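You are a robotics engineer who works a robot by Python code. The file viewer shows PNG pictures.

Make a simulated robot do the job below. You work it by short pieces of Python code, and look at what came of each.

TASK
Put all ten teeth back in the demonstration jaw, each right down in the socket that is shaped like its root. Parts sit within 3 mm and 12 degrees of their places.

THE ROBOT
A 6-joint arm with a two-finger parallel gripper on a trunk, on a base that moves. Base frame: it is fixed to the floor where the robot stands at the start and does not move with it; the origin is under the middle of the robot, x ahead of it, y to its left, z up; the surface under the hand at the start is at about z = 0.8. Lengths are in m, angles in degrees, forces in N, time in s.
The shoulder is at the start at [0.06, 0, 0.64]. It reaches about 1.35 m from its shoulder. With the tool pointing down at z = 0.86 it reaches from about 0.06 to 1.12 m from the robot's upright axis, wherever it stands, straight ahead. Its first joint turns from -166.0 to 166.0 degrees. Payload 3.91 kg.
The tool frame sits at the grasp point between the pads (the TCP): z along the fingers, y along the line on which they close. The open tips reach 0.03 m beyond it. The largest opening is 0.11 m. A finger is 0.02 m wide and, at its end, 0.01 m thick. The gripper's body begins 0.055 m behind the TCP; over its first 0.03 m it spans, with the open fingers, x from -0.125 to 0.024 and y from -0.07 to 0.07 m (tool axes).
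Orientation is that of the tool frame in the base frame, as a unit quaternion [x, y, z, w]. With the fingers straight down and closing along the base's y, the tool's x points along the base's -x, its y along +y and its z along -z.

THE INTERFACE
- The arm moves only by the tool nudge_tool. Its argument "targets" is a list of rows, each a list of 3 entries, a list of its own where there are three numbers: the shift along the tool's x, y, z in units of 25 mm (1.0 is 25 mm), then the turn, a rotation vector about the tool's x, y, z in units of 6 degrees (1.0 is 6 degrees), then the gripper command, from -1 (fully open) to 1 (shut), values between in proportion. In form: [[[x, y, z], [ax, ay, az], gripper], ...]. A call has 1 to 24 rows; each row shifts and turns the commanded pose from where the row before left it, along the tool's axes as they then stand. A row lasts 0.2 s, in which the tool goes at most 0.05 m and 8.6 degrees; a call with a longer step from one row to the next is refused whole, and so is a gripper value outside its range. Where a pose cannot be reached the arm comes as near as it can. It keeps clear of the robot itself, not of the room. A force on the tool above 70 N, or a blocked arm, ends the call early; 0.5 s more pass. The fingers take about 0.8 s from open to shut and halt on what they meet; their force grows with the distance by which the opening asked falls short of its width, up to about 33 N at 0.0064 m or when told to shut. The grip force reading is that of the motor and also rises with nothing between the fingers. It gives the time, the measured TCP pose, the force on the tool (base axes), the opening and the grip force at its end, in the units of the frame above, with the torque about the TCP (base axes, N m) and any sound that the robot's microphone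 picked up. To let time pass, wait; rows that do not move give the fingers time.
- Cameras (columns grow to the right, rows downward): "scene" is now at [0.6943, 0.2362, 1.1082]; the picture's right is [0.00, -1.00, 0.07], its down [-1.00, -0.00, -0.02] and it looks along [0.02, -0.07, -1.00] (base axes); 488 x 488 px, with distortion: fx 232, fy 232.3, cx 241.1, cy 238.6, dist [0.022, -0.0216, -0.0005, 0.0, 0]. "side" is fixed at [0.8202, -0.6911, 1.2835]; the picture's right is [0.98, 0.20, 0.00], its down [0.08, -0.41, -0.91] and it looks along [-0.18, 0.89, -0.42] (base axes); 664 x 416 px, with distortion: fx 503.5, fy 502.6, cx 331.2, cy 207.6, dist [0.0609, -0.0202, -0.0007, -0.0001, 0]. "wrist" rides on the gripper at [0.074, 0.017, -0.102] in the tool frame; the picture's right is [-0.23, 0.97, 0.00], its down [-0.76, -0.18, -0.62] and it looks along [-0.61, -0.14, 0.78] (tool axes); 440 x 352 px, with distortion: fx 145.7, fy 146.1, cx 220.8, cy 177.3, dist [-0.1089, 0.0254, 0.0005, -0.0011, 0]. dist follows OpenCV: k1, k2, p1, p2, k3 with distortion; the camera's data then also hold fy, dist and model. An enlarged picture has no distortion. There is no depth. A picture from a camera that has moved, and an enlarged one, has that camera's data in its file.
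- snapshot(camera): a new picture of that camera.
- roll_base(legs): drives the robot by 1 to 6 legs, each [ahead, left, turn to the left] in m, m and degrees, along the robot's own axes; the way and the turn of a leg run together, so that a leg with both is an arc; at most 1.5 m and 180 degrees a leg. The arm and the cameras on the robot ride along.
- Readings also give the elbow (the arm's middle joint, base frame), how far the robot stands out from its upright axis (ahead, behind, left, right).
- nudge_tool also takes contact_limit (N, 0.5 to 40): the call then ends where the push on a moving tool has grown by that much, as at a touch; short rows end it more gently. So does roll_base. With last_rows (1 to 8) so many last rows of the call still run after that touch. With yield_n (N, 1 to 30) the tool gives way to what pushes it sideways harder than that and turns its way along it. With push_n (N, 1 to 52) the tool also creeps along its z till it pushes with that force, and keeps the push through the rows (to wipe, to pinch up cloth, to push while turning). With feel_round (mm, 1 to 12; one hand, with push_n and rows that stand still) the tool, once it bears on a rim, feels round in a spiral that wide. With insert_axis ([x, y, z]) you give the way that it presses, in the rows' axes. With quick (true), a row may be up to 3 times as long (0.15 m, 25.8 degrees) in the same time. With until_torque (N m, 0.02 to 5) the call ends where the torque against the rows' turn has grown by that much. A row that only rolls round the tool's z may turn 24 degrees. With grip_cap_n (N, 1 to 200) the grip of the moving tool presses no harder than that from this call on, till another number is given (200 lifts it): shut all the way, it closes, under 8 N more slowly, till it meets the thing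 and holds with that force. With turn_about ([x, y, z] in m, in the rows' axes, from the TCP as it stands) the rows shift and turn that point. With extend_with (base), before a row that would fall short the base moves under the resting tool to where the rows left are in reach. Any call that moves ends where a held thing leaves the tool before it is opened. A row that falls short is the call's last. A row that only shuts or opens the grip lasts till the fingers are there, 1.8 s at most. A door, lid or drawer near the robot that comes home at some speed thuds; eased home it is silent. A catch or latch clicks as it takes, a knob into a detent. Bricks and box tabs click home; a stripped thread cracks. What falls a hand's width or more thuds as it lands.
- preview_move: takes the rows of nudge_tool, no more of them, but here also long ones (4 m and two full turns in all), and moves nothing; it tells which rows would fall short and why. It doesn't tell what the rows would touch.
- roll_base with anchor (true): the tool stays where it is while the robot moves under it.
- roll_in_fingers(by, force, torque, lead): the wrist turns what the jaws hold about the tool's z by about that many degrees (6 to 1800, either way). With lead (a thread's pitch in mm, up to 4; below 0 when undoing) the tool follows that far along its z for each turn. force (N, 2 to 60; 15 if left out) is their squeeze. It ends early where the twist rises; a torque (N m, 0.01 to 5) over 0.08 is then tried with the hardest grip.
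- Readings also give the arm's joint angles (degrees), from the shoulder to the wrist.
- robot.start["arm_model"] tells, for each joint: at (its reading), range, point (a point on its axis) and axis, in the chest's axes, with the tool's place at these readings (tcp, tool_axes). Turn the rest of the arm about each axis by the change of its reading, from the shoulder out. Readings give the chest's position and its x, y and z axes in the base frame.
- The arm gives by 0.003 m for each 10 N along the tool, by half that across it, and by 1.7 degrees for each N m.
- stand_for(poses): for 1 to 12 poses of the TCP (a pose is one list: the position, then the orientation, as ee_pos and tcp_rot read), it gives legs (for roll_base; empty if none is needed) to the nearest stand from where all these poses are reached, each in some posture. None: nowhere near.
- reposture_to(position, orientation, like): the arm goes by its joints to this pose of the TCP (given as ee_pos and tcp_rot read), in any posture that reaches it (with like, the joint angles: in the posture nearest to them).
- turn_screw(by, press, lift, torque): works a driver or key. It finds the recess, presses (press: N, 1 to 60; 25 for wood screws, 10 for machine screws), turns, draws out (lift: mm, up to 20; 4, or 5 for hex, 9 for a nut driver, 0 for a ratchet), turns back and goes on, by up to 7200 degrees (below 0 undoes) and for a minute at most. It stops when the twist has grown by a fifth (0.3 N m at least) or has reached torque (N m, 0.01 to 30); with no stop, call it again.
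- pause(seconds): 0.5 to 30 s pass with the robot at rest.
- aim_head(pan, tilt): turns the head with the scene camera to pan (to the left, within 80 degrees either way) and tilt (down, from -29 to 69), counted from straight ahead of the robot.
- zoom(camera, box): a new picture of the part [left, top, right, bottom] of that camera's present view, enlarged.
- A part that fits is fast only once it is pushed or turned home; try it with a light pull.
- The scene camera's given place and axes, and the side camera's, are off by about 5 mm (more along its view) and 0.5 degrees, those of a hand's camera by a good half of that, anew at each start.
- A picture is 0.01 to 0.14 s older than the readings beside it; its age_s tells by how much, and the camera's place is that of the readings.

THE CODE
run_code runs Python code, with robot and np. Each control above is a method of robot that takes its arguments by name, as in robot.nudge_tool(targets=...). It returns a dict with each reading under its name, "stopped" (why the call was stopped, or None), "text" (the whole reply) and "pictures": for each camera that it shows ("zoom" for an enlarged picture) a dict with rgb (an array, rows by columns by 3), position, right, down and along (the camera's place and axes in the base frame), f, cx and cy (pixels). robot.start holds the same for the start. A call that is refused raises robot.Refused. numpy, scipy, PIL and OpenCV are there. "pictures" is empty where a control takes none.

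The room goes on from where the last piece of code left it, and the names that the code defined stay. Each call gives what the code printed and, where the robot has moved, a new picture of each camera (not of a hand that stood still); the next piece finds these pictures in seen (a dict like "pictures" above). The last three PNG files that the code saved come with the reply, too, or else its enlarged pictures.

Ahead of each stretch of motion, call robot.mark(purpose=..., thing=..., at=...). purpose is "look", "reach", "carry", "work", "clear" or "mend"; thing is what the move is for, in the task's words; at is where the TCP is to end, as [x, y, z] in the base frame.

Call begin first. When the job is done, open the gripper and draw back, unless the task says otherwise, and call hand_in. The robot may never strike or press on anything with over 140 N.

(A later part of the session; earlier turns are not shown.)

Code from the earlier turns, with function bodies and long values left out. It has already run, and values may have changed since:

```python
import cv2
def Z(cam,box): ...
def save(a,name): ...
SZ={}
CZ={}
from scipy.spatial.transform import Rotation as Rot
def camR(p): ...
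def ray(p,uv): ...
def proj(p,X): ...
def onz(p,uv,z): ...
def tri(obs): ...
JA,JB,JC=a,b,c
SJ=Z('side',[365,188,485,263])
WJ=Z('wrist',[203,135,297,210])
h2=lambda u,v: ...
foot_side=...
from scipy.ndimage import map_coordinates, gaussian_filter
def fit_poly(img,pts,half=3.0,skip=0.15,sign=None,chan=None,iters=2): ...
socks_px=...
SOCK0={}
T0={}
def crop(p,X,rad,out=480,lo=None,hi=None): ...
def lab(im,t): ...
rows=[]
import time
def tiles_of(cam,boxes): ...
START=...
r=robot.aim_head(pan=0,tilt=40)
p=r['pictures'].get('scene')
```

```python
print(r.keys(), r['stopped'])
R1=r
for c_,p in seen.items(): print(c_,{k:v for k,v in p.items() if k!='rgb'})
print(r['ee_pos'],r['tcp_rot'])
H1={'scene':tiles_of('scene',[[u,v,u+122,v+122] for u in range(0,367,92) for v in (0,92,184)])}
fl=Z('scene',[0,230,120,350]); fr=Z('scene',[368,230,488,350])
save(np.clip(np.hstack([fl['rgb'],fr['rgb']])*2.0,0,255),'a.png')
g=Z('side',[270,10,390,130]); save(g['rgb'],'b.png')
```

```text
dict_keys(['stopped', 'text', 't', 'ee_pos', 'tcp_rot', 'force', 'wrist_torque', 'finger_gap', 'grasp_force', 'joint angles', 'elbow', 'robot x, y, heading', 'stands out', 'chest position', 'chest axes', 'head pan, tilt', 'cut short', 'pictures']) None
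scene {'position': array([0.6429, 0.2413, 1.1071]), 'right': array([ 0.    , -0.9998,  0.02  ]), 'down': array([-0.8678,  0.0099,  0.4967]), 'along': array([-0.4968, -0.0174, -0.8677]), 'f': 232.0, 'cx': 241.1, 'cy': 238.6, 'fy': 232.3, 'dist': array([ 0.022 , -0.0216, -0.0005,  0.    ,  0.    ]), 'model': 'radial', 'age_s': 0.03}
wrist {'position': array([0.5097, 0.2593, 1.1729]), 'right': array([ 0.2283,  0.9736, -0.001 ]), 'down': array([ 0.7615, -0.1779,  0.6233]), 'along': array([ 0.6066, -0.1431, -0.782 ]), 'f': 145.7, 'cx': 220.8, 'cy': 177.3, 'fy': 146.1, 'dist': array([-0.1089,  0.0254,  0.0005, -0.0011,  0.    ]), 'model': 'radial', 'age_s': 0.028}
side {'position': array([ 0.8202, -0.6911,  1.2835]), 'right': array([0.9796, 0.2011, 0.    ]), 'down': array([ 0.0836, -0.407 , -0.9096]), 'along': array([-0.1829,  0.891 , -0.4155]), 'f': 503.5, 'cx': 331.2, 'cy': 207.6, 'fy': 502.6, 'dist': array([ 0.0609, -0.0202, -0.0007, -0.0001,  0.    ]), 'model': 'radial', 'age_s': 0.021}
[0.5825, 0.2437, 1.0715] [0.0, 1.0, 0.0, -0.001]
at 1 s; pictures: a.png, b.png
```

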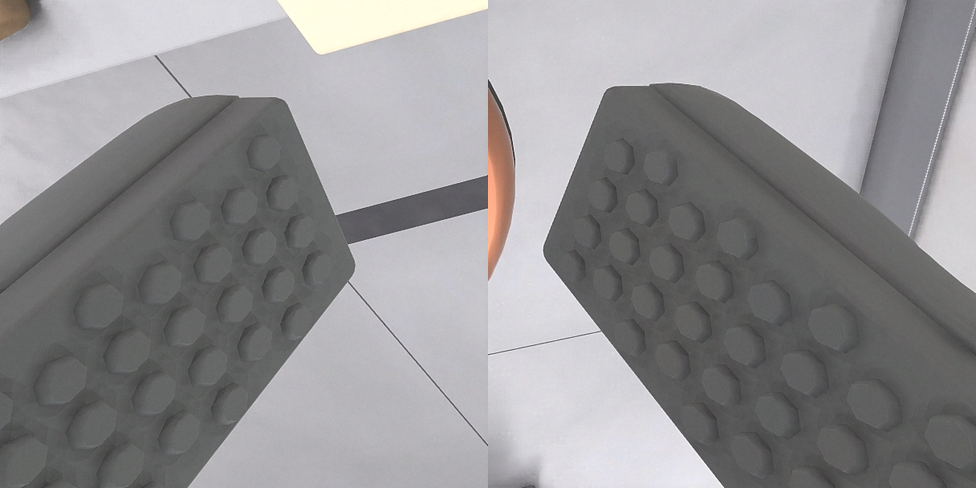

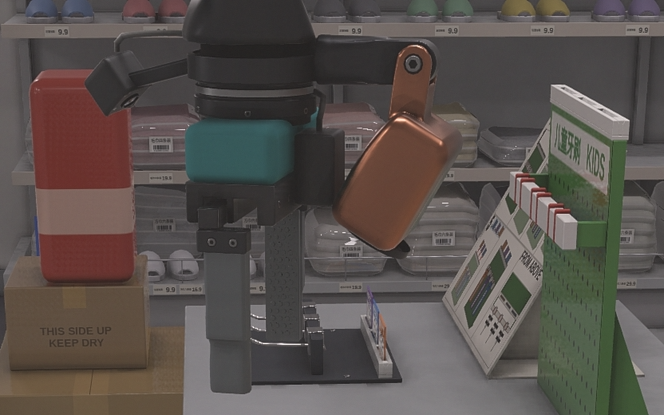

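```python
def ortho(tiles,z,x0,x1,y0,y1,res):
    # picture: right=-y, down=-x
    xs=np.arange(x1,x0,-res); ys=np.arange(y1,y0,-res)
    X,Y=np.meshgrid(xs,ys,indexing='ij'); P=np.stack([X,Y,np.full_like(X,z)],-1).reshape(-1,3)
    out=np.zeros((len(P),3),np.float32); best=np.zeros(len(P))
    for p in tiles:
        uv=proj(p,P); h,w=p['rgb'].shape[:2]
        m=np.minimum(np.minimum(uv[:,0],w-1-uv[:,0]),np.minimum(uv[:,1],h-1-uv[:,1]))
        m[(P-p['position'])@p['along']<=0]=-1
        s=m>best
        if s.any():
            im=cv2.remap(p['rgb'],uv[:,0].reshape(X.shape).astype(np.float32),uv[:,1].reshape(X.shape).astype(np.float32),cv2.INTER_CUBIC).reshape(-1,3)
            out[s]=im[s]; best[s]=m[s]
    return out.reshape(*X.shape,3).astype(np.uint8),xs,ys
O,xs,ys=ortho(START['scene'],0.812,0.52,0.73,0.0,0.50,0.00025)
save(np.clip(O*1.9,0,255),'a.png'); print(O.shape)
SB1=Z('side',[275,235,385,300]); SB2=Z('side',[270,178,380,243])
save(np.vstack([SB2['rgb'],SB1['rgb']]),'b.png')
```

```text
(840, 2000, 3)
at 1 s; pictures: a.png, b.png
```

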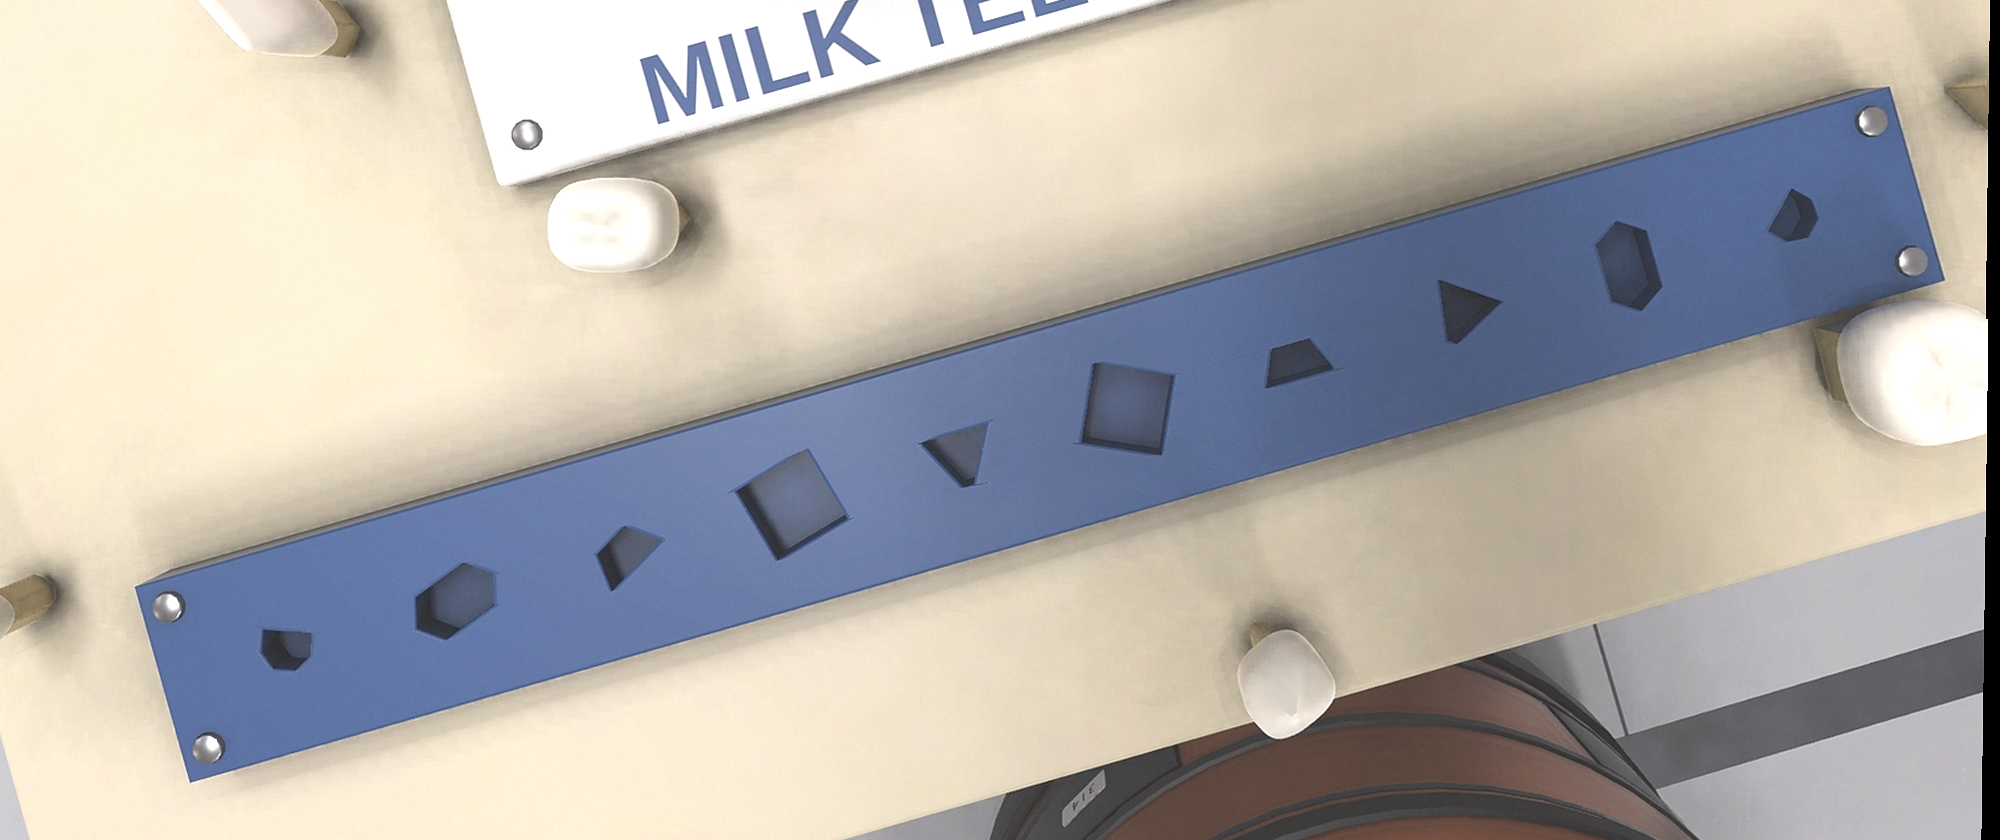

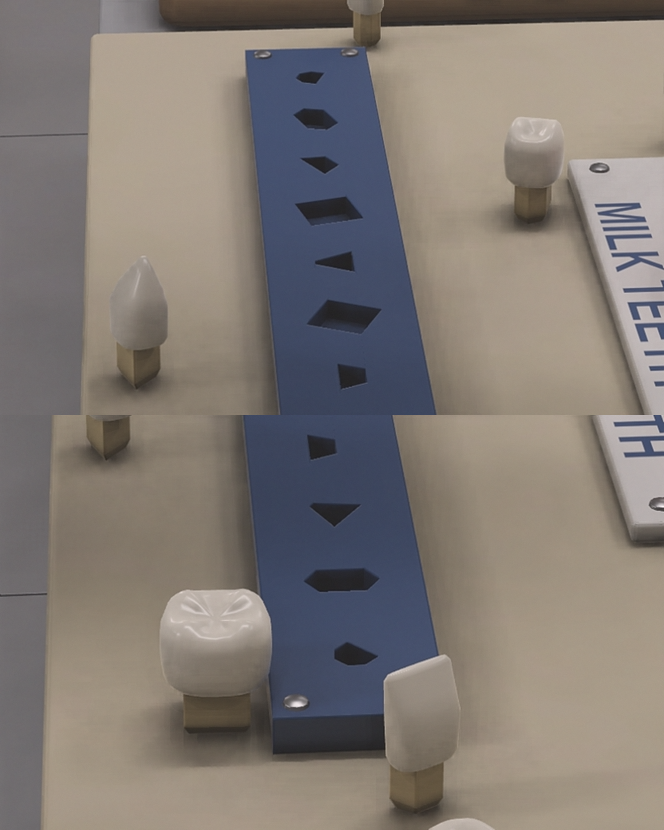

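```python
blue_px={'b0':[(262,628),(313,631),(311,655),(294,671),(273,669),(260,651)],
'b1':[(464,561),(496,572),(497,604),(446,640),(416,628),(415,596)],
'b2':[(596,555),(626,525),(664,539),(611,591)],
'b3':[(735,490),(808,449),(849,518),(778,560)],
'b4':[(921,443),(989,421),(974,484),(964,487)],
'b5':[(1093,361),(1175,374),(1163,456),(1081,443)],
'b6':[(1271,349),(1311,338),(1334,369),(1265,388)],
'b7':[(1438,279),(1501,301),(1456,344),(1447,340)],
'b8':[(1617,220),(1645,231),(1662,289),(1641,312),(1611,301),(1595,243)],
'b9':[(1792,188),(1810,199),(1818,217),(1809,237),(1789,242),(1768,232)]}
LM={k:v[2].copy() for k,v in SOCK0.items()}
for k,pts in blue_px.items():
    LM[k]=np.array([[0.73-v*.00025,0.5-u*.00025,0.812] for u,v in pts])
def corr(p,d):
    """camera with its mount error d=(dp,drot) in camera axes"""
    q=dict(p); R=camR(p); R2=R@Rot.from_rotvec(d[3:6]).as_matrix()
    q['position']=p['position']+R@d[:3]; q['right'],q['down'],q['along']=R2.T
    return q
def edge_score(g,pts,offs):
    n=len(pts); cen=pts.mean(0); P=[];N=[]
    for i in range(n):
        p,q=pts[i],pts[(i+1)%n]; l=np.linalg.norm(q-p); t=(q-p)/l; nn=np.array([t[1],-t[0]])
        if nn@((p+q)/2-cen)<0: nn=-nn
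        for s in np.linspace(.1,.9,max(2,int(l/3))): P.append(p+s*l*t); N.append(nn)
    P=np.array(P);N=np.array(N)
    A=P[None]+offs[:,None]+1.5*N; B=P[None]+offs[:,None]-1.5*N
    d=map_coordinates(g,[A[...,1],A[...,0]],order=1,mode='nearest')-map_coordinates(g,[B[...,1],B[...,0]],order=1,mode='nearest')
    return np.clip(d,-15,15).mean(1)
def measure_poly(p,W,d=np.zeros(6),search=30,chan=0):
    pts=proj(corr(p,d),W); h,w=p['rgb'].shape[:2]
    if pts.min()<6 or pts[:,0].max()>w-7 or pts[:,1].max()>h-7: return None
    g=gaussian_filter(p['rgb'][...,chan].astype(float),0.8)
    o=np.arange(-search,search+1,1.0); offs=np.stack(np.meshgrid(o,o),-1).reshape(-1,2)
    sc=edge_score(g,pts,offs); i=sc.argmax(); p0=pts+offs[i]
    if p0.min()<5 or p0[:,0].max()>w-6 or p0[:,1].max()>h-6: return None
    try: q=fit_poly(p['rgb'],p0,chan=chan,half=3)
    except Exception: return None
    return q,sc[i],np.abs((q-p0)-(q-p0).mean(0)).max()
def best_tile(tiles,W,d):
    bm=-1e9;bp=None
    for p in tiles:
        if ((W-p['position'])@p['along']).min()<=0.01: continue
        uv=proj(corr(p,d),W); h,w=p['rgb'].shape[:2]
        m=min(uv.min(),w-uv[:,0].max(),h-uv[:,1].max())
        if m>bm: bm,bp=m,p
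    return bp if bm>8 else None
CAL={'scene0':np.zeros(6),'scene':np.zeros(6),'wrist':np.zeros(6),'side':np.zeros(6)}
OBS=[]  # (view id, camkey, pic, landmark, pts)
def add_obs(vid,ck,tiles,names=None,search=30,show=False,minsc=5,maxdev=3.5):
    res=[];ims=[]
    for k in (names or LM):
        p=best_tile(tiles,LM[k],CAL[ck])
        if p is None: continue
        m=measure_poly(p,LM[k],CAL[ck],search,chan=2 if k[0]=='b' else 0)
        if m is None: continue
        ok=m[1]>minsc and m[2]<maxdev
        res.append((k,round(m[1],1),round(m[2],1),np.round((m[0]-proj(corr(p,CAL[ck]),LM[k])).mean(0),1).tolist(),ok))
        if ok: OBS.append((vid,ck,{a:b for a,b in p.items() if a!='rgb'},k,m[0]))
    return res
for x in add_obs('s0','scene0',[JA,JB,JC],[k for k in LM if k[0]!='b'],search=5)+add_obs('s0','scene0',START['scene'],list(blue_px),search=5): print(x)
print()
for x in add_obs('s1','scene',H1['scene']): print(x)
print()
for x in add_obs('w0','wrist',START['wrist']+[WJ],search=14): print(x)
print()
for x in add_obs('side','side',[SJ,SB1,SB2],search=22): print(x)
```

```text
('L5', np.float64(15.0), np.float64(0.0), [-0.0, -0.0], np.True_)
('L4', np.float64(15.0), np.float64(0.0), [-0.0, 0.0], np.True_)
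('L3', np.float64(15.0), np.float64(0.0), [-0.0, 0.0], np.True_)
('L2', np.float64(15.0), np.float64(0.0), [-0.0, -0.0], np.True_)
('L1', np.float64(15.0), np.float64(0.0), [-0.0, 0.0], np.True_)
('R1', np.float64(15.0), np.float64(0.0), [-0.0, -0.0], np.True_)
('R2', np.float64(15.0), np.float64(0.0), [0.0, 0.0], np.True_)
('R3', np.float64(15.0), np.float64(0.0), [0.0, 0.0], np.True_)
('R4', np.float64(15.0), np.float64(0.0), [0.0, 0.0], np.True_)
('R5', np.float64(15.0), np.float64(0.0), [-0.0, -0.0], np.True_)
('b0', np.float64(15.0), np.float64(1.1), [-0.2, 0.5], np.True_)
('b1', np.float64(15.0), np.float64(0.9), [-0.8, 0.7], np.True_)
('b2', np.float64(15.0), np.float64(1.5), [-0.1, 0.0], np.True_)
('b3', np.float64(15.0), np.float64(2.5), [-0.4, -0.6], np.True_)
('b4', np.float64(15.0), np.float64(1.7), [-0.8, -0.1], np.True_)
('b5', np.float64(15.0), np.float64(0.8), [-0.6, -0.1], np.True_)
('b6', np.float64(15.0), np.float64(1.5), [-0.5, -0.1], np.True_)
('b7', np.float64(15.0), np.float64(0.5), [0.1, -0.1], np.True_)
('b8', np.float64(15.0), np.float64(2.0), [0.0, -0.3], np.True_)
('b9', np.float64(15.0), np.float64(1.1), [-0.4, -0.1], np.True_)

('b0', np.float64(15.0), np.float64(1.2), [7.3, -10.4], np.True_)
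('b1', np.float64(15.0), np.float64(1.7), [6.4, -10.1], np.True_)
('b2', np.float64(15.0), np.float64(1.6), [6.0, -10.0], np.True_)
('b3', np.float64(14.9), np.float64(2.2), [4.4, -9.1], np.True_)
('b4', np.float64(15.0), np.float64(1.9), [2.2, -8.1], np.True_)
('b5', np.float64(15.0), np.float64(1.4), [1.1, -6.7], np.True_)
('b6', np.float64(15.0), np.float64(1.9), [-0.3, -6.5], np.True_)
('b7', np.float64(15.0), np.float64(0.7), [-1.2, -5.2], np.True_)
('b8', np.float64(14.9), np.float64(3.2), [-3.1, -4.4], np.True_)

('L5', np.float64(15.0), np.float64(0.4), [-5.2, -6.1], np.True_)
('L4', np.float64(15.0), np.float64(0.2), [-6.6, -7.2], np.True_)
('L3', np.float64(15.0), np.float64(0.4), [-6.5, -7.2], np.True_)
('L2', np.float64(15.0), np.float64(0.2), [-6.4, -7.1], np.True_)
('L1', np.float64(15.0), np.float64(0.3), [-6.2, -6.9], np.True_)
('R1', np.float64(15.0), np.float64(0.2), [-5.7, -6.8], np.True_)
('R2', np.float64(15.0), np.float64(0.3), [-5.2, -6.7], np.True_)
('R3', np.float64(15.0), np.float64(0.2), [-5.1, -6.6], np.True_)
('R4', np.float64(15.0), np.float64(0.5), [-4.7, -6.5], np.True_)
('R5', np.float64(15.0), np.float64(0.4), [-4.4, -6.3], np.True_)
('b0', np.float64(15.0), np.float64(1.3), [-11.3, -3.9], np.True_)
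('b1', np.float64(15.0), np.float64(0.7), [-9.3, -4.4], np.True_)
('b2', np.float64(15.0), np.float64(1.1), [-7.8, -4.5], np.True_)
('b3', np.float64(15.0), np.float64(1.1), [-6.6, -4.9], np.True_)
('b4', np.float64(15.0), np.float64(1.2), [-5.7, -5.6], np.True_)
('b5', np.float64(15.0), np.float64(0.3), [-5.3, -5.5], np.True_)
('b6', np.float64(15.0), np.float64(0.7), [-4.7, -5.2], np.True_)
('b7', np.float64(15.0), np.float64(0.4), [-4.4, -4.8], np.True_)
('b8', np.float64(15.0), np.float64(0.5), [-3.7, -4.6], np.True_)
('b9', np.float64(15.0), np.float64(0.3), [-3.3, -4.6], np.True_)

('L5', np.float64(15.0), np.float64(0.7), [-13.9, 4.2], np.True_)
('L4', np.float64(15.0), np.float64(0.6), [-13.3, 3.9], np.True_)
('L3', np.float64(15.0), np.float64(0.6), [-12.6, 3.7], np.True_)
('L2', np.float64(15.0), np.float64(0.4), [-12.5, 3.4], np.True_)
('L1', np.float64(15.0), np.float64(0.4), [-12.4, 3.1], np.True_)
('R1', np.float64(15.0), np.float64(0.5), [-12.8, 2.9], np.True_)
('R2', np.float64(15.0), np.float64(0.5), [-13.4, 2.7], np.True_)
('R3', np.float64(15.0), np.float64(0.6), [-14.4, 2.7], np.True_)
('R4', np.float64(15.0), np.float64(0.5), [-15.1, 2.9], np.True_)
('R5', np.float64(15.0), np.float64(0.5), [-16.1, 3.0], np.True_)
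('b0', np.float64(15.0), np.float64(0.9), [-6.2, 4.5], np.True_)
('b1', np.float64(15.0), np.float64(1.0), [-6.7, 3.7], np.True_)
('b2', np.float64(15.0), np.float64(0.8), [-6.9, 3.1], np.True_)
('b3', np.float64(15.0), np.float64(0.8), [-7.8, 2.5], np.True_)
('b4', np.float64(15.0), np.float64(1.5), [-8.8, 1.8], np.True_)
('b5', np.float64(15.0), np.float64(1.5), [-9.1, 1.4], np.True_)
('b6', np.float64(15.0), np.float64(0.8), [-10.1, 1.0], np.True_)
('b7', np.float64(15.0), np.float64(0.8), [-10.9, 0.9], np.True_)
('b8', np.float64(15.0), np.float64(1.7), [-11.3, 0.4], np.True_)
('b9', np.float64(15.0), np.float64(1.5), [-12.5, -0.4], np.True_)
at 1 s; pictures: none, as the robot has not moved
```

```python
from scipy.sparse import lil_matrix
ARM={'s0':'p0','w0':'p0','s1':'p0'}   # view -> arm pose id
TCPS={'p0':np.array(R1['ee_pos'])}
AERR={}
FS={'scene0':1.,'scene':1.,'wrist':1.,'side':1.}
def armcorr(p,e,tcp):
    q=dict(p); dR=Rot.from_rotvec(e[3:]).as_matrix()
    q['position']=tcp+dR@(p['position']-tcp)+e[:3]
    for a in('right','down','along'): q[a]=dR@np.array(p[a])
    return q
EXTRA=[]  # functions(cal dict)->residuals
def bundle(sp=0.0003,sr=0.06,verbose=True):
    names=list(LM); cams=list(CAL); poses=sorted(set(ARM.values()))
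    idx={};x0=[]
    def reg(k,v): idx[k]=np.arange(len(x0),len(x0)+len(v)); x0.extend(v)
    for k in names: reg(k,LM[k][:,:2].ravel())
    reg('zj',[LM['L1'][0,2]]); reg('zb',[LM['b0'][0,2]])
    for c in cams: reg('c'+c,list(CAL[c])+[FS[c]])
    for a in poses: reg('a'+a,AERR.get(a,np.zeros(6)))
    x0=np.array(x0)
    pre=[(vid,ck,p,k,q,camR(p)) for vid,ck,p,k,q in OBS]
    def f(x,dep=None):
        out=[]
        dRc={c:Rot.from_rotvec(x[idx['c'+c]][3:6]).as_matrix() for c in cams}
        dRa={a:Rot.from_rotvec(x[idx['a'+a]][3:6]).as_matrix() for a in poses}
        for vid,ck,p,k,q,R in pre:
            zk='zb' if k[0]=='b' else 'zj'
            W=np.c_[x[idx[k]].reshape(-1,2),np.full(len(q),x[idx[zk]][0])]
            d=x[idx['c'+ck]]; pos=p['position']+R@d[:3]; R2=R@dRc[ck]
            ids=[idx[k],idx[zk],idx['c'+ck]]
            if vid in ARM:
                a=ARM[vid]; pos=TCPS[a]+dRa[a]@(pos-TCPS[a])+x[idx['a'+a]][:3]; R2=dRa[a]@R2; ids.append(idx['a'+a])
            c=(W-pos)@R2; uv=c[:,:2]/c[:,2:]*p['f']*d[6]+[p['cx'],p['cy']]
            s=(0.9 if k[0]=='b' else 0.35)*max(1,(p['f']/c[:,2].mean())/6000)
            e=((uv-q)/s).ravel(); e=np.sign(e)*np.sqrt(2*4*(np.sqrt(1+e*e/4)-1))
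            out.append(e)
            if dep is not None: dep.append((len(e),np.concatenate(ids)))
        for c in cams:
            d=x[idx['c'+c]]; s=0.6 if c=='wrist' else 1
            e=np.r_[d[:3]/(0.004*s),d[3:6]/np.radians(0.4*s),(d[6]-1)/0.004]
            if c=='scene0':
                d2=x[idx['cscene']]; e=np.r_[(d[:3]-d2[:3])/0.0005,(d[3:6]-d2[3:6])/np.radians(0.15),(d[6]-d2[6])/1e-4]
            out.append(e)
            if dep is not None: dep.append((7,np.r_[idx['c'+c],idx['cscene']]))
        for a in poses:
            d=x[idx['a'+a]]; out.append(np.r_[d[:3]/sp,d[3:]/np.radians(sr)])
            if dep is not None: dep.append((6,idx['a'+a]))
        for fn in EXTRA:
            e=fn({c:x[idx['c'+c]] for c in cams}); out.append(e)
            if dep is not None: dep.append((len(e),np.concatenate([idx['c'+c] for c in cams])))
        return out if dep is not None else np.concatenate(out)
    dep=[]; f(x0,dep); S=lil_matrix((sum(n for n,_ in dep),len(x0)),dtype=int); i=0
    for n,ids in dep: S[i:i+n,ids]=1; i+=n
    from scipy.optimize._numdiff import approx_derivative, group_columns
    S=S.tocsr(); G=group_columns(S); x=x0.copy()
    for it in range(12):
        e=f(x); J=approx_derivative(f,x,method='2-point',abs_step=1e-7,sparsity=(S,G),f0=e).toarray()
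        Hh=J.T@J; dx=-np.linalg.solve(Hh+1e-3*np.eye(len(x)),J.T@e); x=x+dx
        if np.abs(dx).max()<5e-6: break
    cov=np.linalg.inv(Hh+1e-3*np.eye(len(x))); sd=np.sqrt(np.diag(cov))
    for k in names: LM[k]=np.c_[x[idx[k]].reshape(-1,2),np.full(len(LM[k]),x[idx['zb' if k[0]=='b' else 'zj']][0])]
    for c in cams: CAL[c]=x[idx['c'+c]][:6]; FS[c]=x[idx['c'+c]][6]
    for a in poses: AERR[a]=x[idx['a'+a]]
    o=f(x,[])
    if verbose:
        for c in cams: print(c,np.round(CAL[c][:3]*1e3,2),np.round(np.degrees(CAL[c][3:]),3),round(FS[c],4),'sd',np.round(sd[idx['c'+c]][:3]*1e3,2),np.round(np.degrees(sd[idx['c'+c]][3:6]),2))
        print('zj',x[idx['zj']],sd[idx['zj']],'zb',x[idx['zb']],'L1',LM['L1'].mean(0),sd[idx['L1']][:2])
        for a in poses[-8:]: print(a,np.round(AERR[a][:3]*1e3,2),np.round(np.degrees(AERR[a][3:]),3))
        vs={}
        for (vid,*_),e in zip(OBS,o): vs.setdefault(vid,[]).append(e)
        print({v:round(float(np.sqrt(np.mean(np.concatenate(e)**2))),2) for v,e in vs.items()},[round(float(np.sqrt(np.mean(e**2))),2) for e in o[len(o)-len(EXTRA):]] if EXTRA else '')
t=time.time(); bundle(); print(time.time()-t)
```

```text
scene0 [0.81 6.47 3.22] [ 0.173  0.334 -0.095] 1.002 sd [2.06 0.94 1.61] [0.08 0.08 0.13]
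scene [0.81 6.48 2.98] [ 0.161  0.338 -0.07 ] 1.002 sd [2.06 0.92 1.61] [0.13 0.1  0.12]
wrist [ 0.56  0.06 -0.27] [ 0.056 -0.121  0.037] 0.9991 sd [2.   1.28 1.47] [0.09 0.11 0.11]
side [-0.62 -0.24  0.13] [-0.025 -0.083 -0.218] 0.9998 sd [2.36 1.97 3.74] [0.02 0.12 0.07]
zj [0.8339] [0.0023] zb [0.812] L1 [0.7539 0.2882 0.8339] [0.0012 0.0022]
p0 [ 0.01  0.   -0.  ] [-0.011  0.005 -0.001]
{'s0': 0.25, 's1': 0.29, 'w0': 0.36, 'side': 0.42} 
3.3483879566192627
at 1 s; pictures: none, as the robot has not moved
```

```python
WOFF=np.array([0.074,0.017,-0.102])
def toolR(r):
    return Rot.from_quat(r['tcp_rot']).as_matrix()
def cc(p,ck,arm=None):
    q=corr(p,CAL[ck]); q['f']=p['f']*FS[ck]
    if 'fy' in q: q['fy']=p['fy']*FS[ck]
    if arm is not None and arm in AERR: q=armcorr(q,AERR[arm],TCPS[arm])
    return q
def draw(p,polys,gain=1.0,scale=1,col=(255,0,0),closed=True):
    im=np.clip(p['rgb']*gain,0,255).astype(np.uint8)
    if scale!=1: im=cv2.resize(im,None,fx=scale,fy=scale,interpolation=cv2.INTER_CUBIC)
    im=np.ascontiguousarray(im)
    for W in polys:
        uv=(proj(p,W)+.5)*scale-.5
        cv2.polylines(im,[np.round(uv*16).astype(np.int32)],closed,col,1,cv2.LINE_AA,4)
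    return im
def pads(r,gap=None):
    g=(r['finger_gap'] if gap is None else gap)/2; R=toolR(r); t=np.array(r['ee_pos'])
    return [t+np.array([[-.01,s*g,-.02],[-.01,s*g,.03],[.01,s*g,.03],[.01,s*g,-.02]])@R.T for s in(1,-1)]
wl=Z('wrist',[125,145,199,204]); wr=Z('wrist',[250,120,324,179])
save(np.hstack([draw(cc(p,'scene'),pads(R1),2,2) for p in (fl,fr)]),'a.png')
save(np.hstack([draw(cc(p,'wrist'),pads(R1),1.6,2) for p in (wl,wr)]),'b.png')
sf=Z('side',[265,65,375,134]); save(draw(cc(sf,'side'),pads(R1),1.4,2),'c.png')
```

```text
at 1 s; pictures: a.png, b.png, c.png
```

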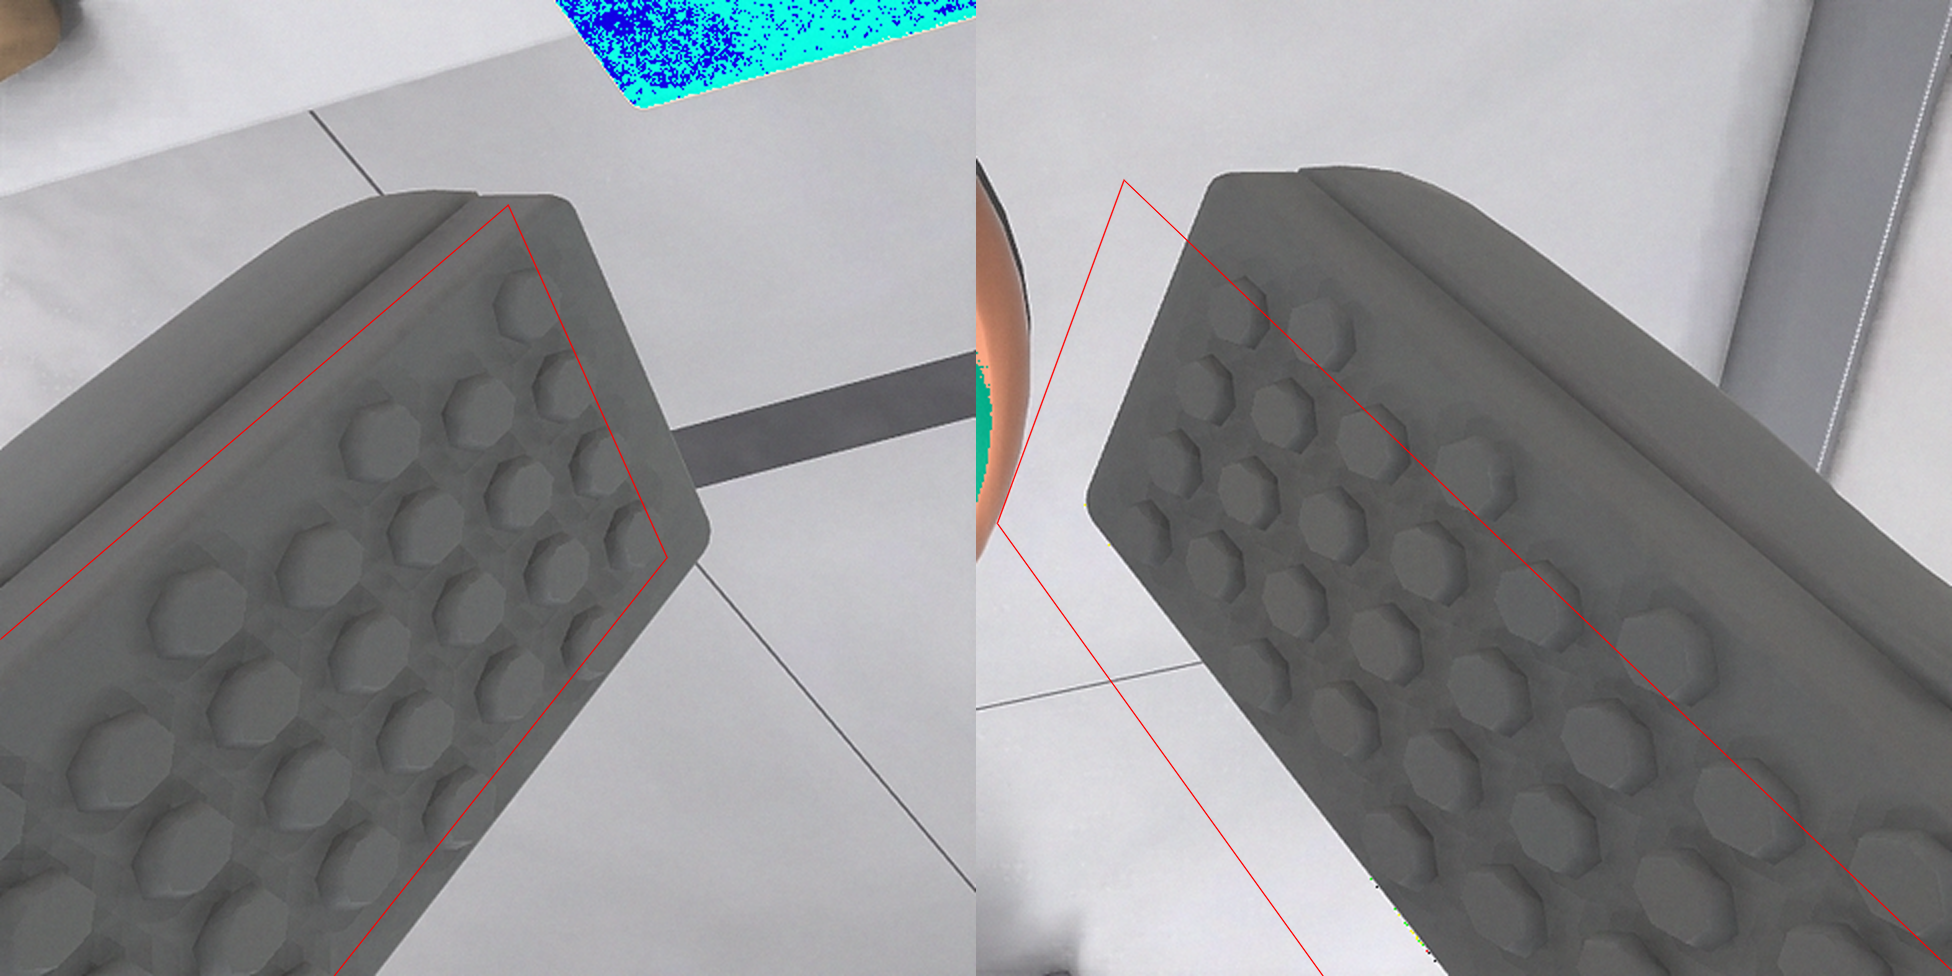

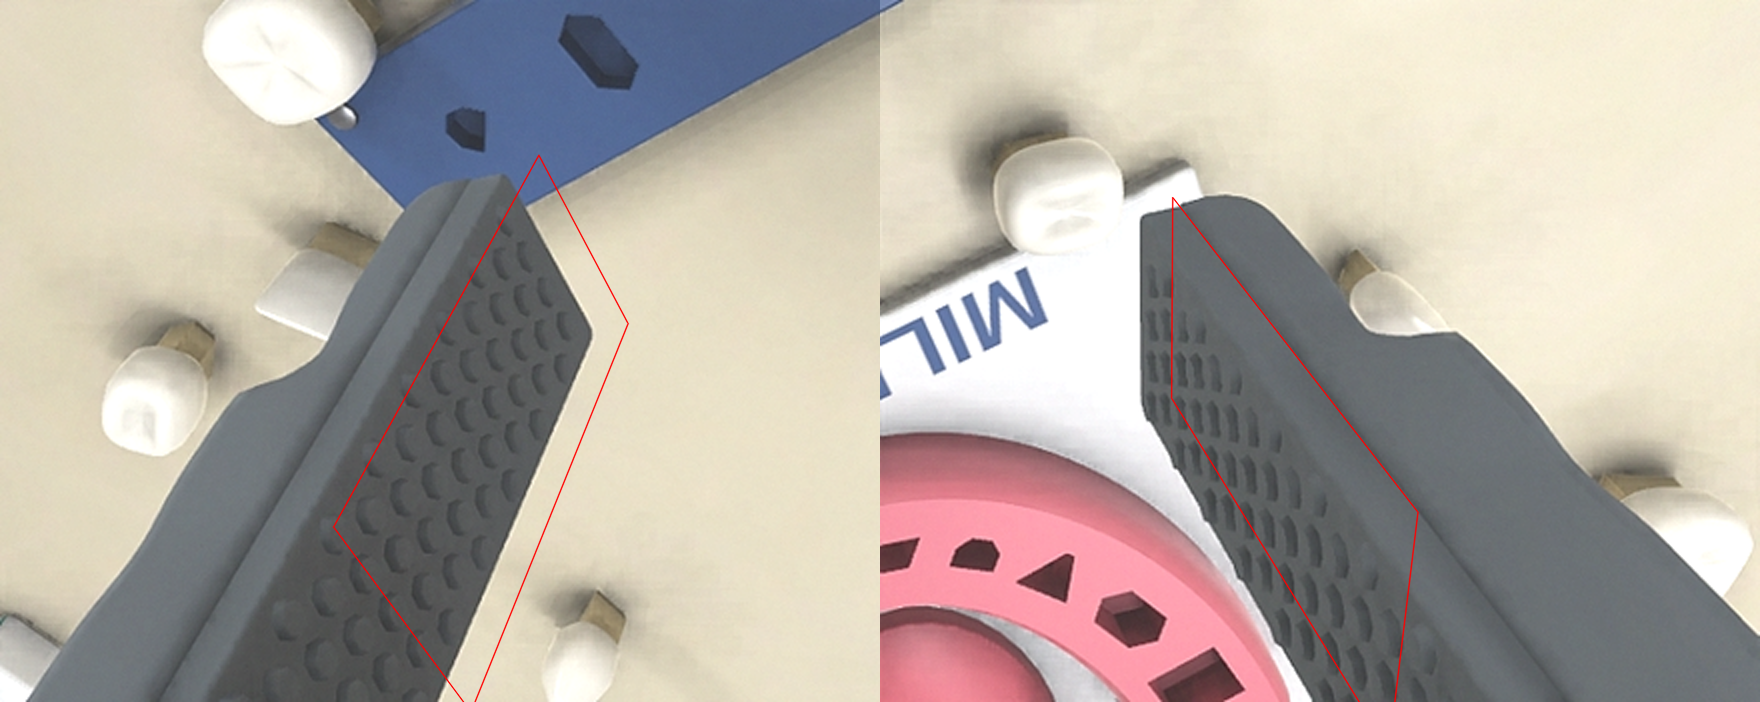

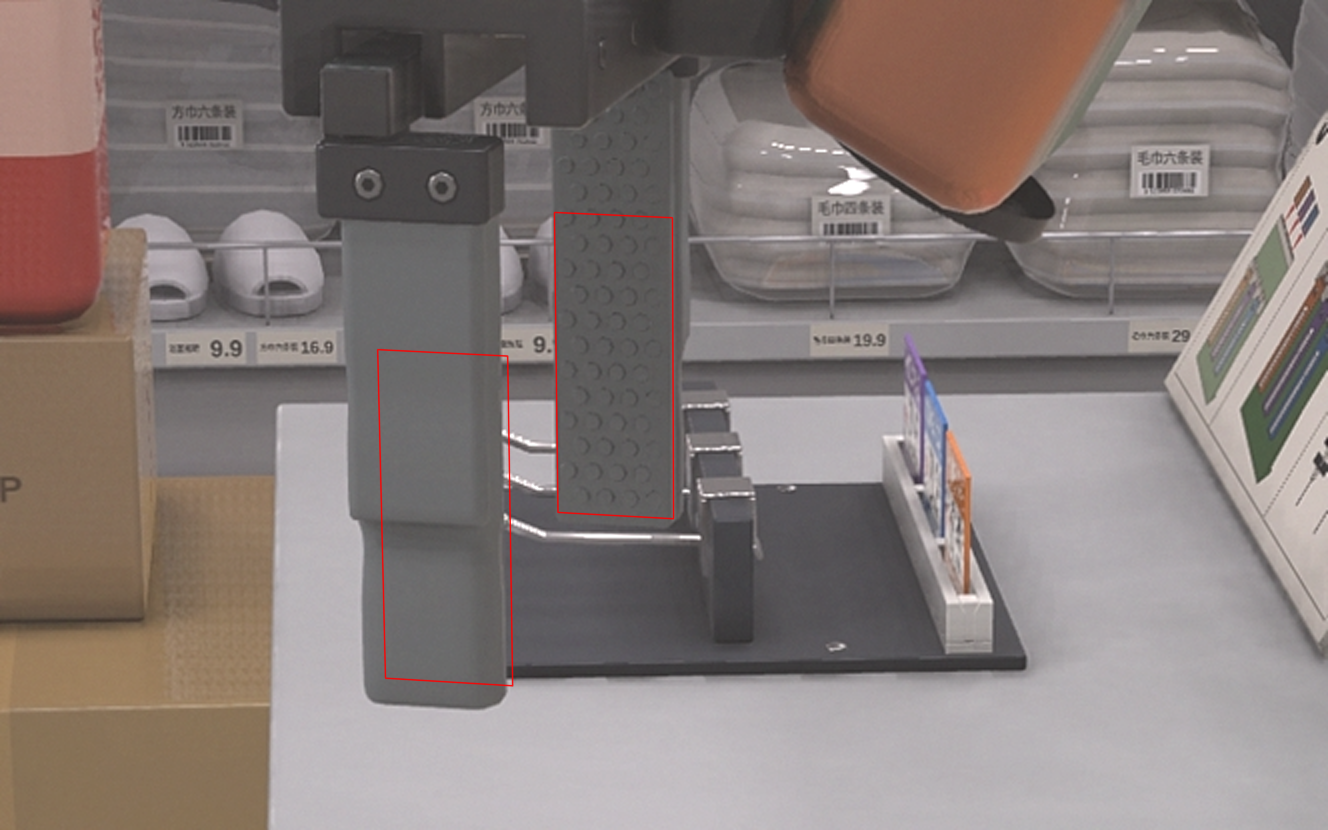

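```python
FING=[('scene',fl,(-.01,.055,.03),h2(568,195)),('scene',fl,(.01,.055,.03),h2(715,537)),
('scene',fr,(-.01,-.055,.03),h2(1214-976,172)),('scene',fr,(.01,-.055,.03),h2(1082-976,506)),
('wrist',wl,(.01,-.055,.03),h2(505,173)),('wrist',wl,(-.01,-.055,.03),h2(594,334)),
('wrist',wr,(.01,.055,.03),h2(1140-880,214)),('wrist',wr,(-.01,.055,.03),h2(1141-880,414))]
def fing_res(cal):
    out=[]
    for ck,p,X,uv in FING:
        W=np.array(R1['ee_pos'])+toolR(R1)@np.array(X); q=corr(p,cal[ck]); q['f']=p['f']*cal[ck][6]
        d=(W-q['position'])@q['along']
        out.append((proj(q,W)[0]-uv)*d/p['f']/0.0006)
    return np.concatenate(out)
EXTRA[:]=[fing_res]
bundle()
print(np.round(fing_res({c:np.r_[CAL[c],FS[c]] for c in CAL})*0.6,2).reshape(-1,2))
save(np.hstack([draw(cc(p,'scene'),pads(R1),1.5,1) for p in (fl,fr)]),'a.png')
save(draw(cc(sf,'side'),pads(R1),1.4,2),'c.png')
```

```text
scene0 [-2.49  7.2   3.81] [ 0.166  0.338 -0.124] 1.0011 sd [0.39 0.44 0.59] [0.08 0.07 0.11]
scene [-2.48  7.15  4.11] [ 0.209  0.359 -0.087] 1.0011 sd [0.34 0.32 0.53] [0.1  0.1  0.11]
wrist [ 3.49 -1.27 -0.23] [ 0.086 -0.109  0.014] 0.9978 sd [0.42 0.38 0.75] [0.09 0.1  0.1 ]
side [-0.31 -1.08  1.71] [-0.026 -0.104 -0.225] 1.0013 sd [2.06 1.05 3.4 ] [0.02 0.11 0.06]
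zj [0.8333] [0.0011] zb [0.8114] L1 [0.7531 0.2914 0.8333] [0.0007 0.0006]
p0 [ 0.01 -0.01 -0.  ] [-0.021 -0.008 -0.003]
{'s0': 0.25, 's1': 0.29, 'w0': 0.36, 'side': 0.42} [0.49]
[[-0.05 -0.15]
 [ 0.26  0.6 ]
 [-0.   -0.2 ]
 [-0.31  0.49]
 [ 0.21 -0.29]
 [ 0.47  0.3 ]
 [-0.22 -0.  ]
 [-0.18 -0.08]]
at 1 s; pictures: a.png, c.png
```

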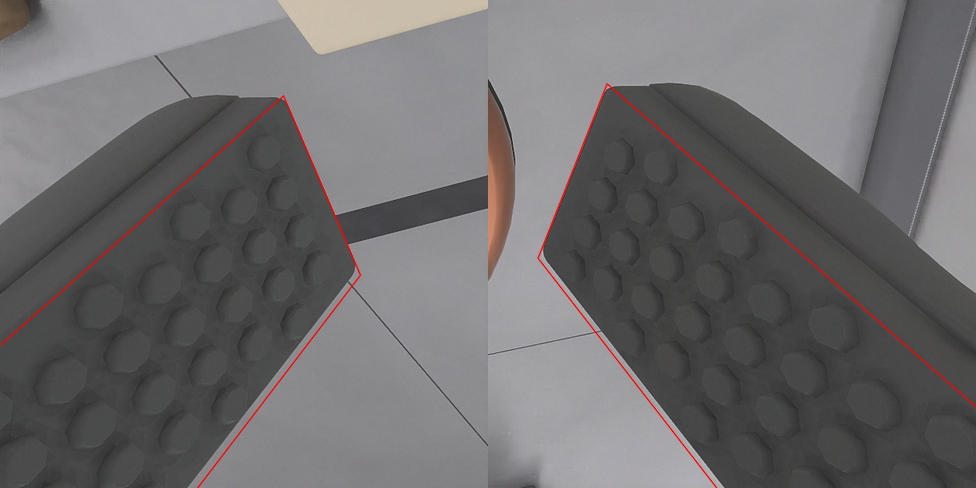

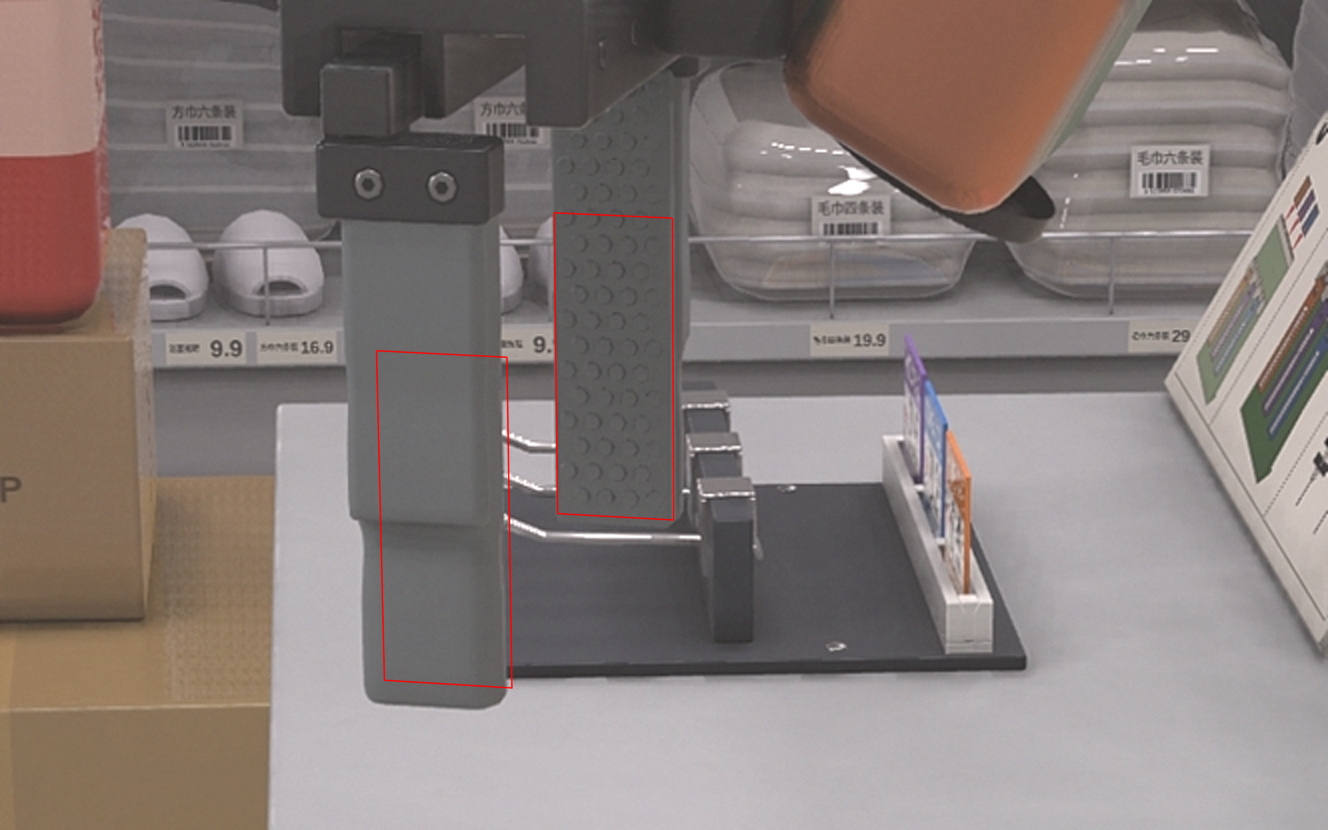

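```python
def rot2(a):
    a=np.radians(a); return np.array([[np.cos(a),-np.sin(a)],[np.sin(a),np.cos(a)]])
OUT0={'L5':116.2,'L4':128.6,'L3':142.3,'L2':158,'L1':180.7,'R1':210.9,'R2':233.7,'R3':249.4,'R4':263.1,'R5':275.4}
def ccw(P):
    return P if np.sum(P[:,0]*np.roll(P[:,1],-1)-P[:,1]*np.roll(P[:,0],-1))>0 else P[::-1]
def sock_pose(k):
    """bounding-box centre and outward angle (from the mirror symmetry of the outline)"""
    P=LM[k][:,:2]
    def asym(a):
        Q=(P-P.mean(0))@rot2(a); Q[:,1]-=(Q[:,1].max()+Q[:,1].min())/2; M=Q*[1,-1]
        return (np.min(((Q[:,None]-M[None])**2).sum(2),1)).sum()
    aa=OUT0[k]+np.arange(-4,4,.02); a=aa[np.argmin([asym(x) for x in aa])]
    Q=P@rot2(a); c=(Q.max(0)+Q.min(0))/2
    return rot2(a)@c,a,ccw(Q-c)
for k in OUT0:
    c,a,Q=sock_pose(k); print(k,c,round(a,2),np.round(Q*1e3,2).tolist())
```

```text
L5 [0.8159 0.3702] 116.42 [[9.97, 9.94], [-9.98, 9.97], [-9.95, -9.97], [9.98, -9.97]]
L4 [0.7881 0.3526] 128.72 [[6.48, -7.27], [6.48, 7.22], [0.01, 11.55], [-6.48, 7.23], [-6.44, -7.25], [0.02, -11.55]]
L3 [0.7682 0.3336] 142.32 [[6.73, -1.29], [6.72, 1.27], [-6.73, 8.27], [-6.69, -8.27]]
L2 [0.7573 0.3139] 157.98 [[0.94, -5.98], [4.73, -2.72], [4.71, 2.68], [0.95, 5.98], [-4.73, 5.96], [-4.69, -5.98]]
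L1 [0.7531 0.2914] 180.88 [[4.47, -8.73], [4.47, 8.73], [-4.47, 4.8], [-4.46, -4.79]]
R1 [0.7601 0.2672] 211.22 [[4.43, -8.72], [4.48, 8.72], [-4.47, 4.78], [-4.48, -4.84]]
R2 [0.7755 0.2503] 234.0 [[0.91, -5.95], [4.71, -2.77], [4.74, 2.72], [0.84, 5.99], [-4.7, 5.97], [-4.74, -5.99]]
R3 [0.7953 0.2394] 249.56 [[6.63, -1.27], [6.76, 1.29], [-6.74, 8.27], [-6.76, -8.27]]
R4 [0.8223 0.2339] 263.22 [[-6.44, -7.25], [-0.01, -11.56], [6.48, -7.26], [6.48, 7.24], [0.0, 11.56], [-6.48, 7.27]]
R5 [0.8551 0.2336] 275.62 [[-9.97, -9.97], [9.97, -9.96], [9.96, 9.96], [-9.95, 9.97]]
at 1 s; pictures: none, as the robot has not moved
```

```python
SH={'5':ccw(np.array([[9.97,-9.97],[9.97,9.97],[-9.97,9.97],[-9.97,-9.97]]))*1e-3,
'4':ccw(np.array([[6.48,-7.25],[6.48,7.25],[0,11.55],[-6.48,7.25],[-6.48,-7.25],[0,-11.55]]))*1e-3,
'3':ccw(np.array([[6.73,-1.28],[6.73,1.28],[-6.73,8.27],[-6.73,-8.27]]))*1e-3,
'2':ccw(np.array([[.92,-5.98],[4.72,-2.72],[4.72,2.72],[.92,5.98],[-4.72,5.98],[-4.72,-5.98]]))*1e-3,
'1':ccw(np.array([[4.47,-8.73],[4.47,8.73],[-4.47,4.8],[-4.47,-4.8]]))*1e-3}
def inset(P,c):
    n=len(P); E=np.roll(P,-1,0)-P; E/=np.linalg.norm(E,axis=1,keepdims=True); N=np.c_[E[:,1],-E[:,0]]
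    d=(N*P).sum(1)-c
    return np.array([np.linalg.solve(np.array([N[i-1],N[i]]),[d[i-1],d[i]]) for i in range(n)])
GEO={'c':0.0005,'ch':0.002,'ci':0.0015,'L':0.016}
def root_edges(sh,pos,R,cam,geo=None,top=None):
    """visible edges (3D segments) of the root; pos = centre of its bottom, R = axes (outward, tangent, up)"""
    geo=geo or GEO; top=top or geo['L']
    P=inset(SH[sh],geo['c']); n=len(P)
    if geo.get('scale'): B=P*(1-geo['ci']/np.abs(P).max(0))
    else: B=inset(SH[sh],geo['c']+geo['ci'])
    V0=np.c_[B,np.zeros(n)]@R.T+pos; V1=np.c_[P,np.full(n,geo['ch'])]@R.T+pos; V2=np.c_[P,np.full(n,top)]@R.T+pos
    vs=[];vc=[]
    for i in range(n):
        j=(i+1)%n
        vs.append(np.cross(V1[j]-V1[i],V2[i]-V1[i])@(cam-V1[i])>0)
        vc.append(np.cross(V1[j]-V1[i],V1[i]-V0[i])@(cam-V1[i])>0)
    E=[]
    for i in range(n):
        j=(i+1)%n
        if vs[i] or vs[i-1]: E.append((('v',i),V1[i],V2[i]))
        if vs[i]: E.append((('h',i),V1[i],V1[j]))
        if vc[i]: E.append((('b',i),V0[i],V0[j]))
        if vc[i] or vc[i-1]: E.append((('c',i),V0[i],V1[i]))
    return E
def Rz(a): return Rot.from_euler('z',a,degrees=True).as_matrix()
TEETH={'A':['2',170],'B':['5',73],'C':['1',133],'D':['4',2],'E':['3',38],'F':['5',12],'G':['1',133],'H':['4',61],'I':['3',-75],'J':['2',40]}
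for k in TEETH:
    p=SZ[k]; h,w=p['rgb'].shape[:2]; u,v=foot_side[k]
    TEETH[k]={'sh':TEETH[k][0],'a':float(TEETH[k][1]),'p':onz(cc(p,'side'),(w//2-110+u/2,h//2-140+v/2),0.80)[0]}
def tooth_views(k):
    return [cc(SZ[k],'side'),cc(CZ[k],'scene0','p0')]
def show_root(k,views,rad=0.017,out=400,geo=None,T=None,lohi=(30,160)):
    T=T or TEETH[k]; ims=[]
    for p in views:
        R=T['R'] if 'R' in T else Rz(T['a'])
        q=crop(p,T['p']+R[:,2]*0.006,rad,out,*lohi)
        ims.append(lab(draw(q,[np.array([a,b]) for _,a,b in root_edges(T['sh'],T['p'],R,q['position'],geo)],closed=False),k))
    return np.hstack(ims)
ks=list(TEETH)
save(np.vstack([np.hstack([show_root(k,tooth_views(k)) for k in ks[i:i+2]]) for i in (0,2,4)]),'a.png')
save(np.vstack([np.hstack([show_root(k,tooth_views(k)) for k in ks[i:i+2]]) for i in (6,8)]),'b.png')
```

```text
at 1 s; pictures: a.png, b.png
```

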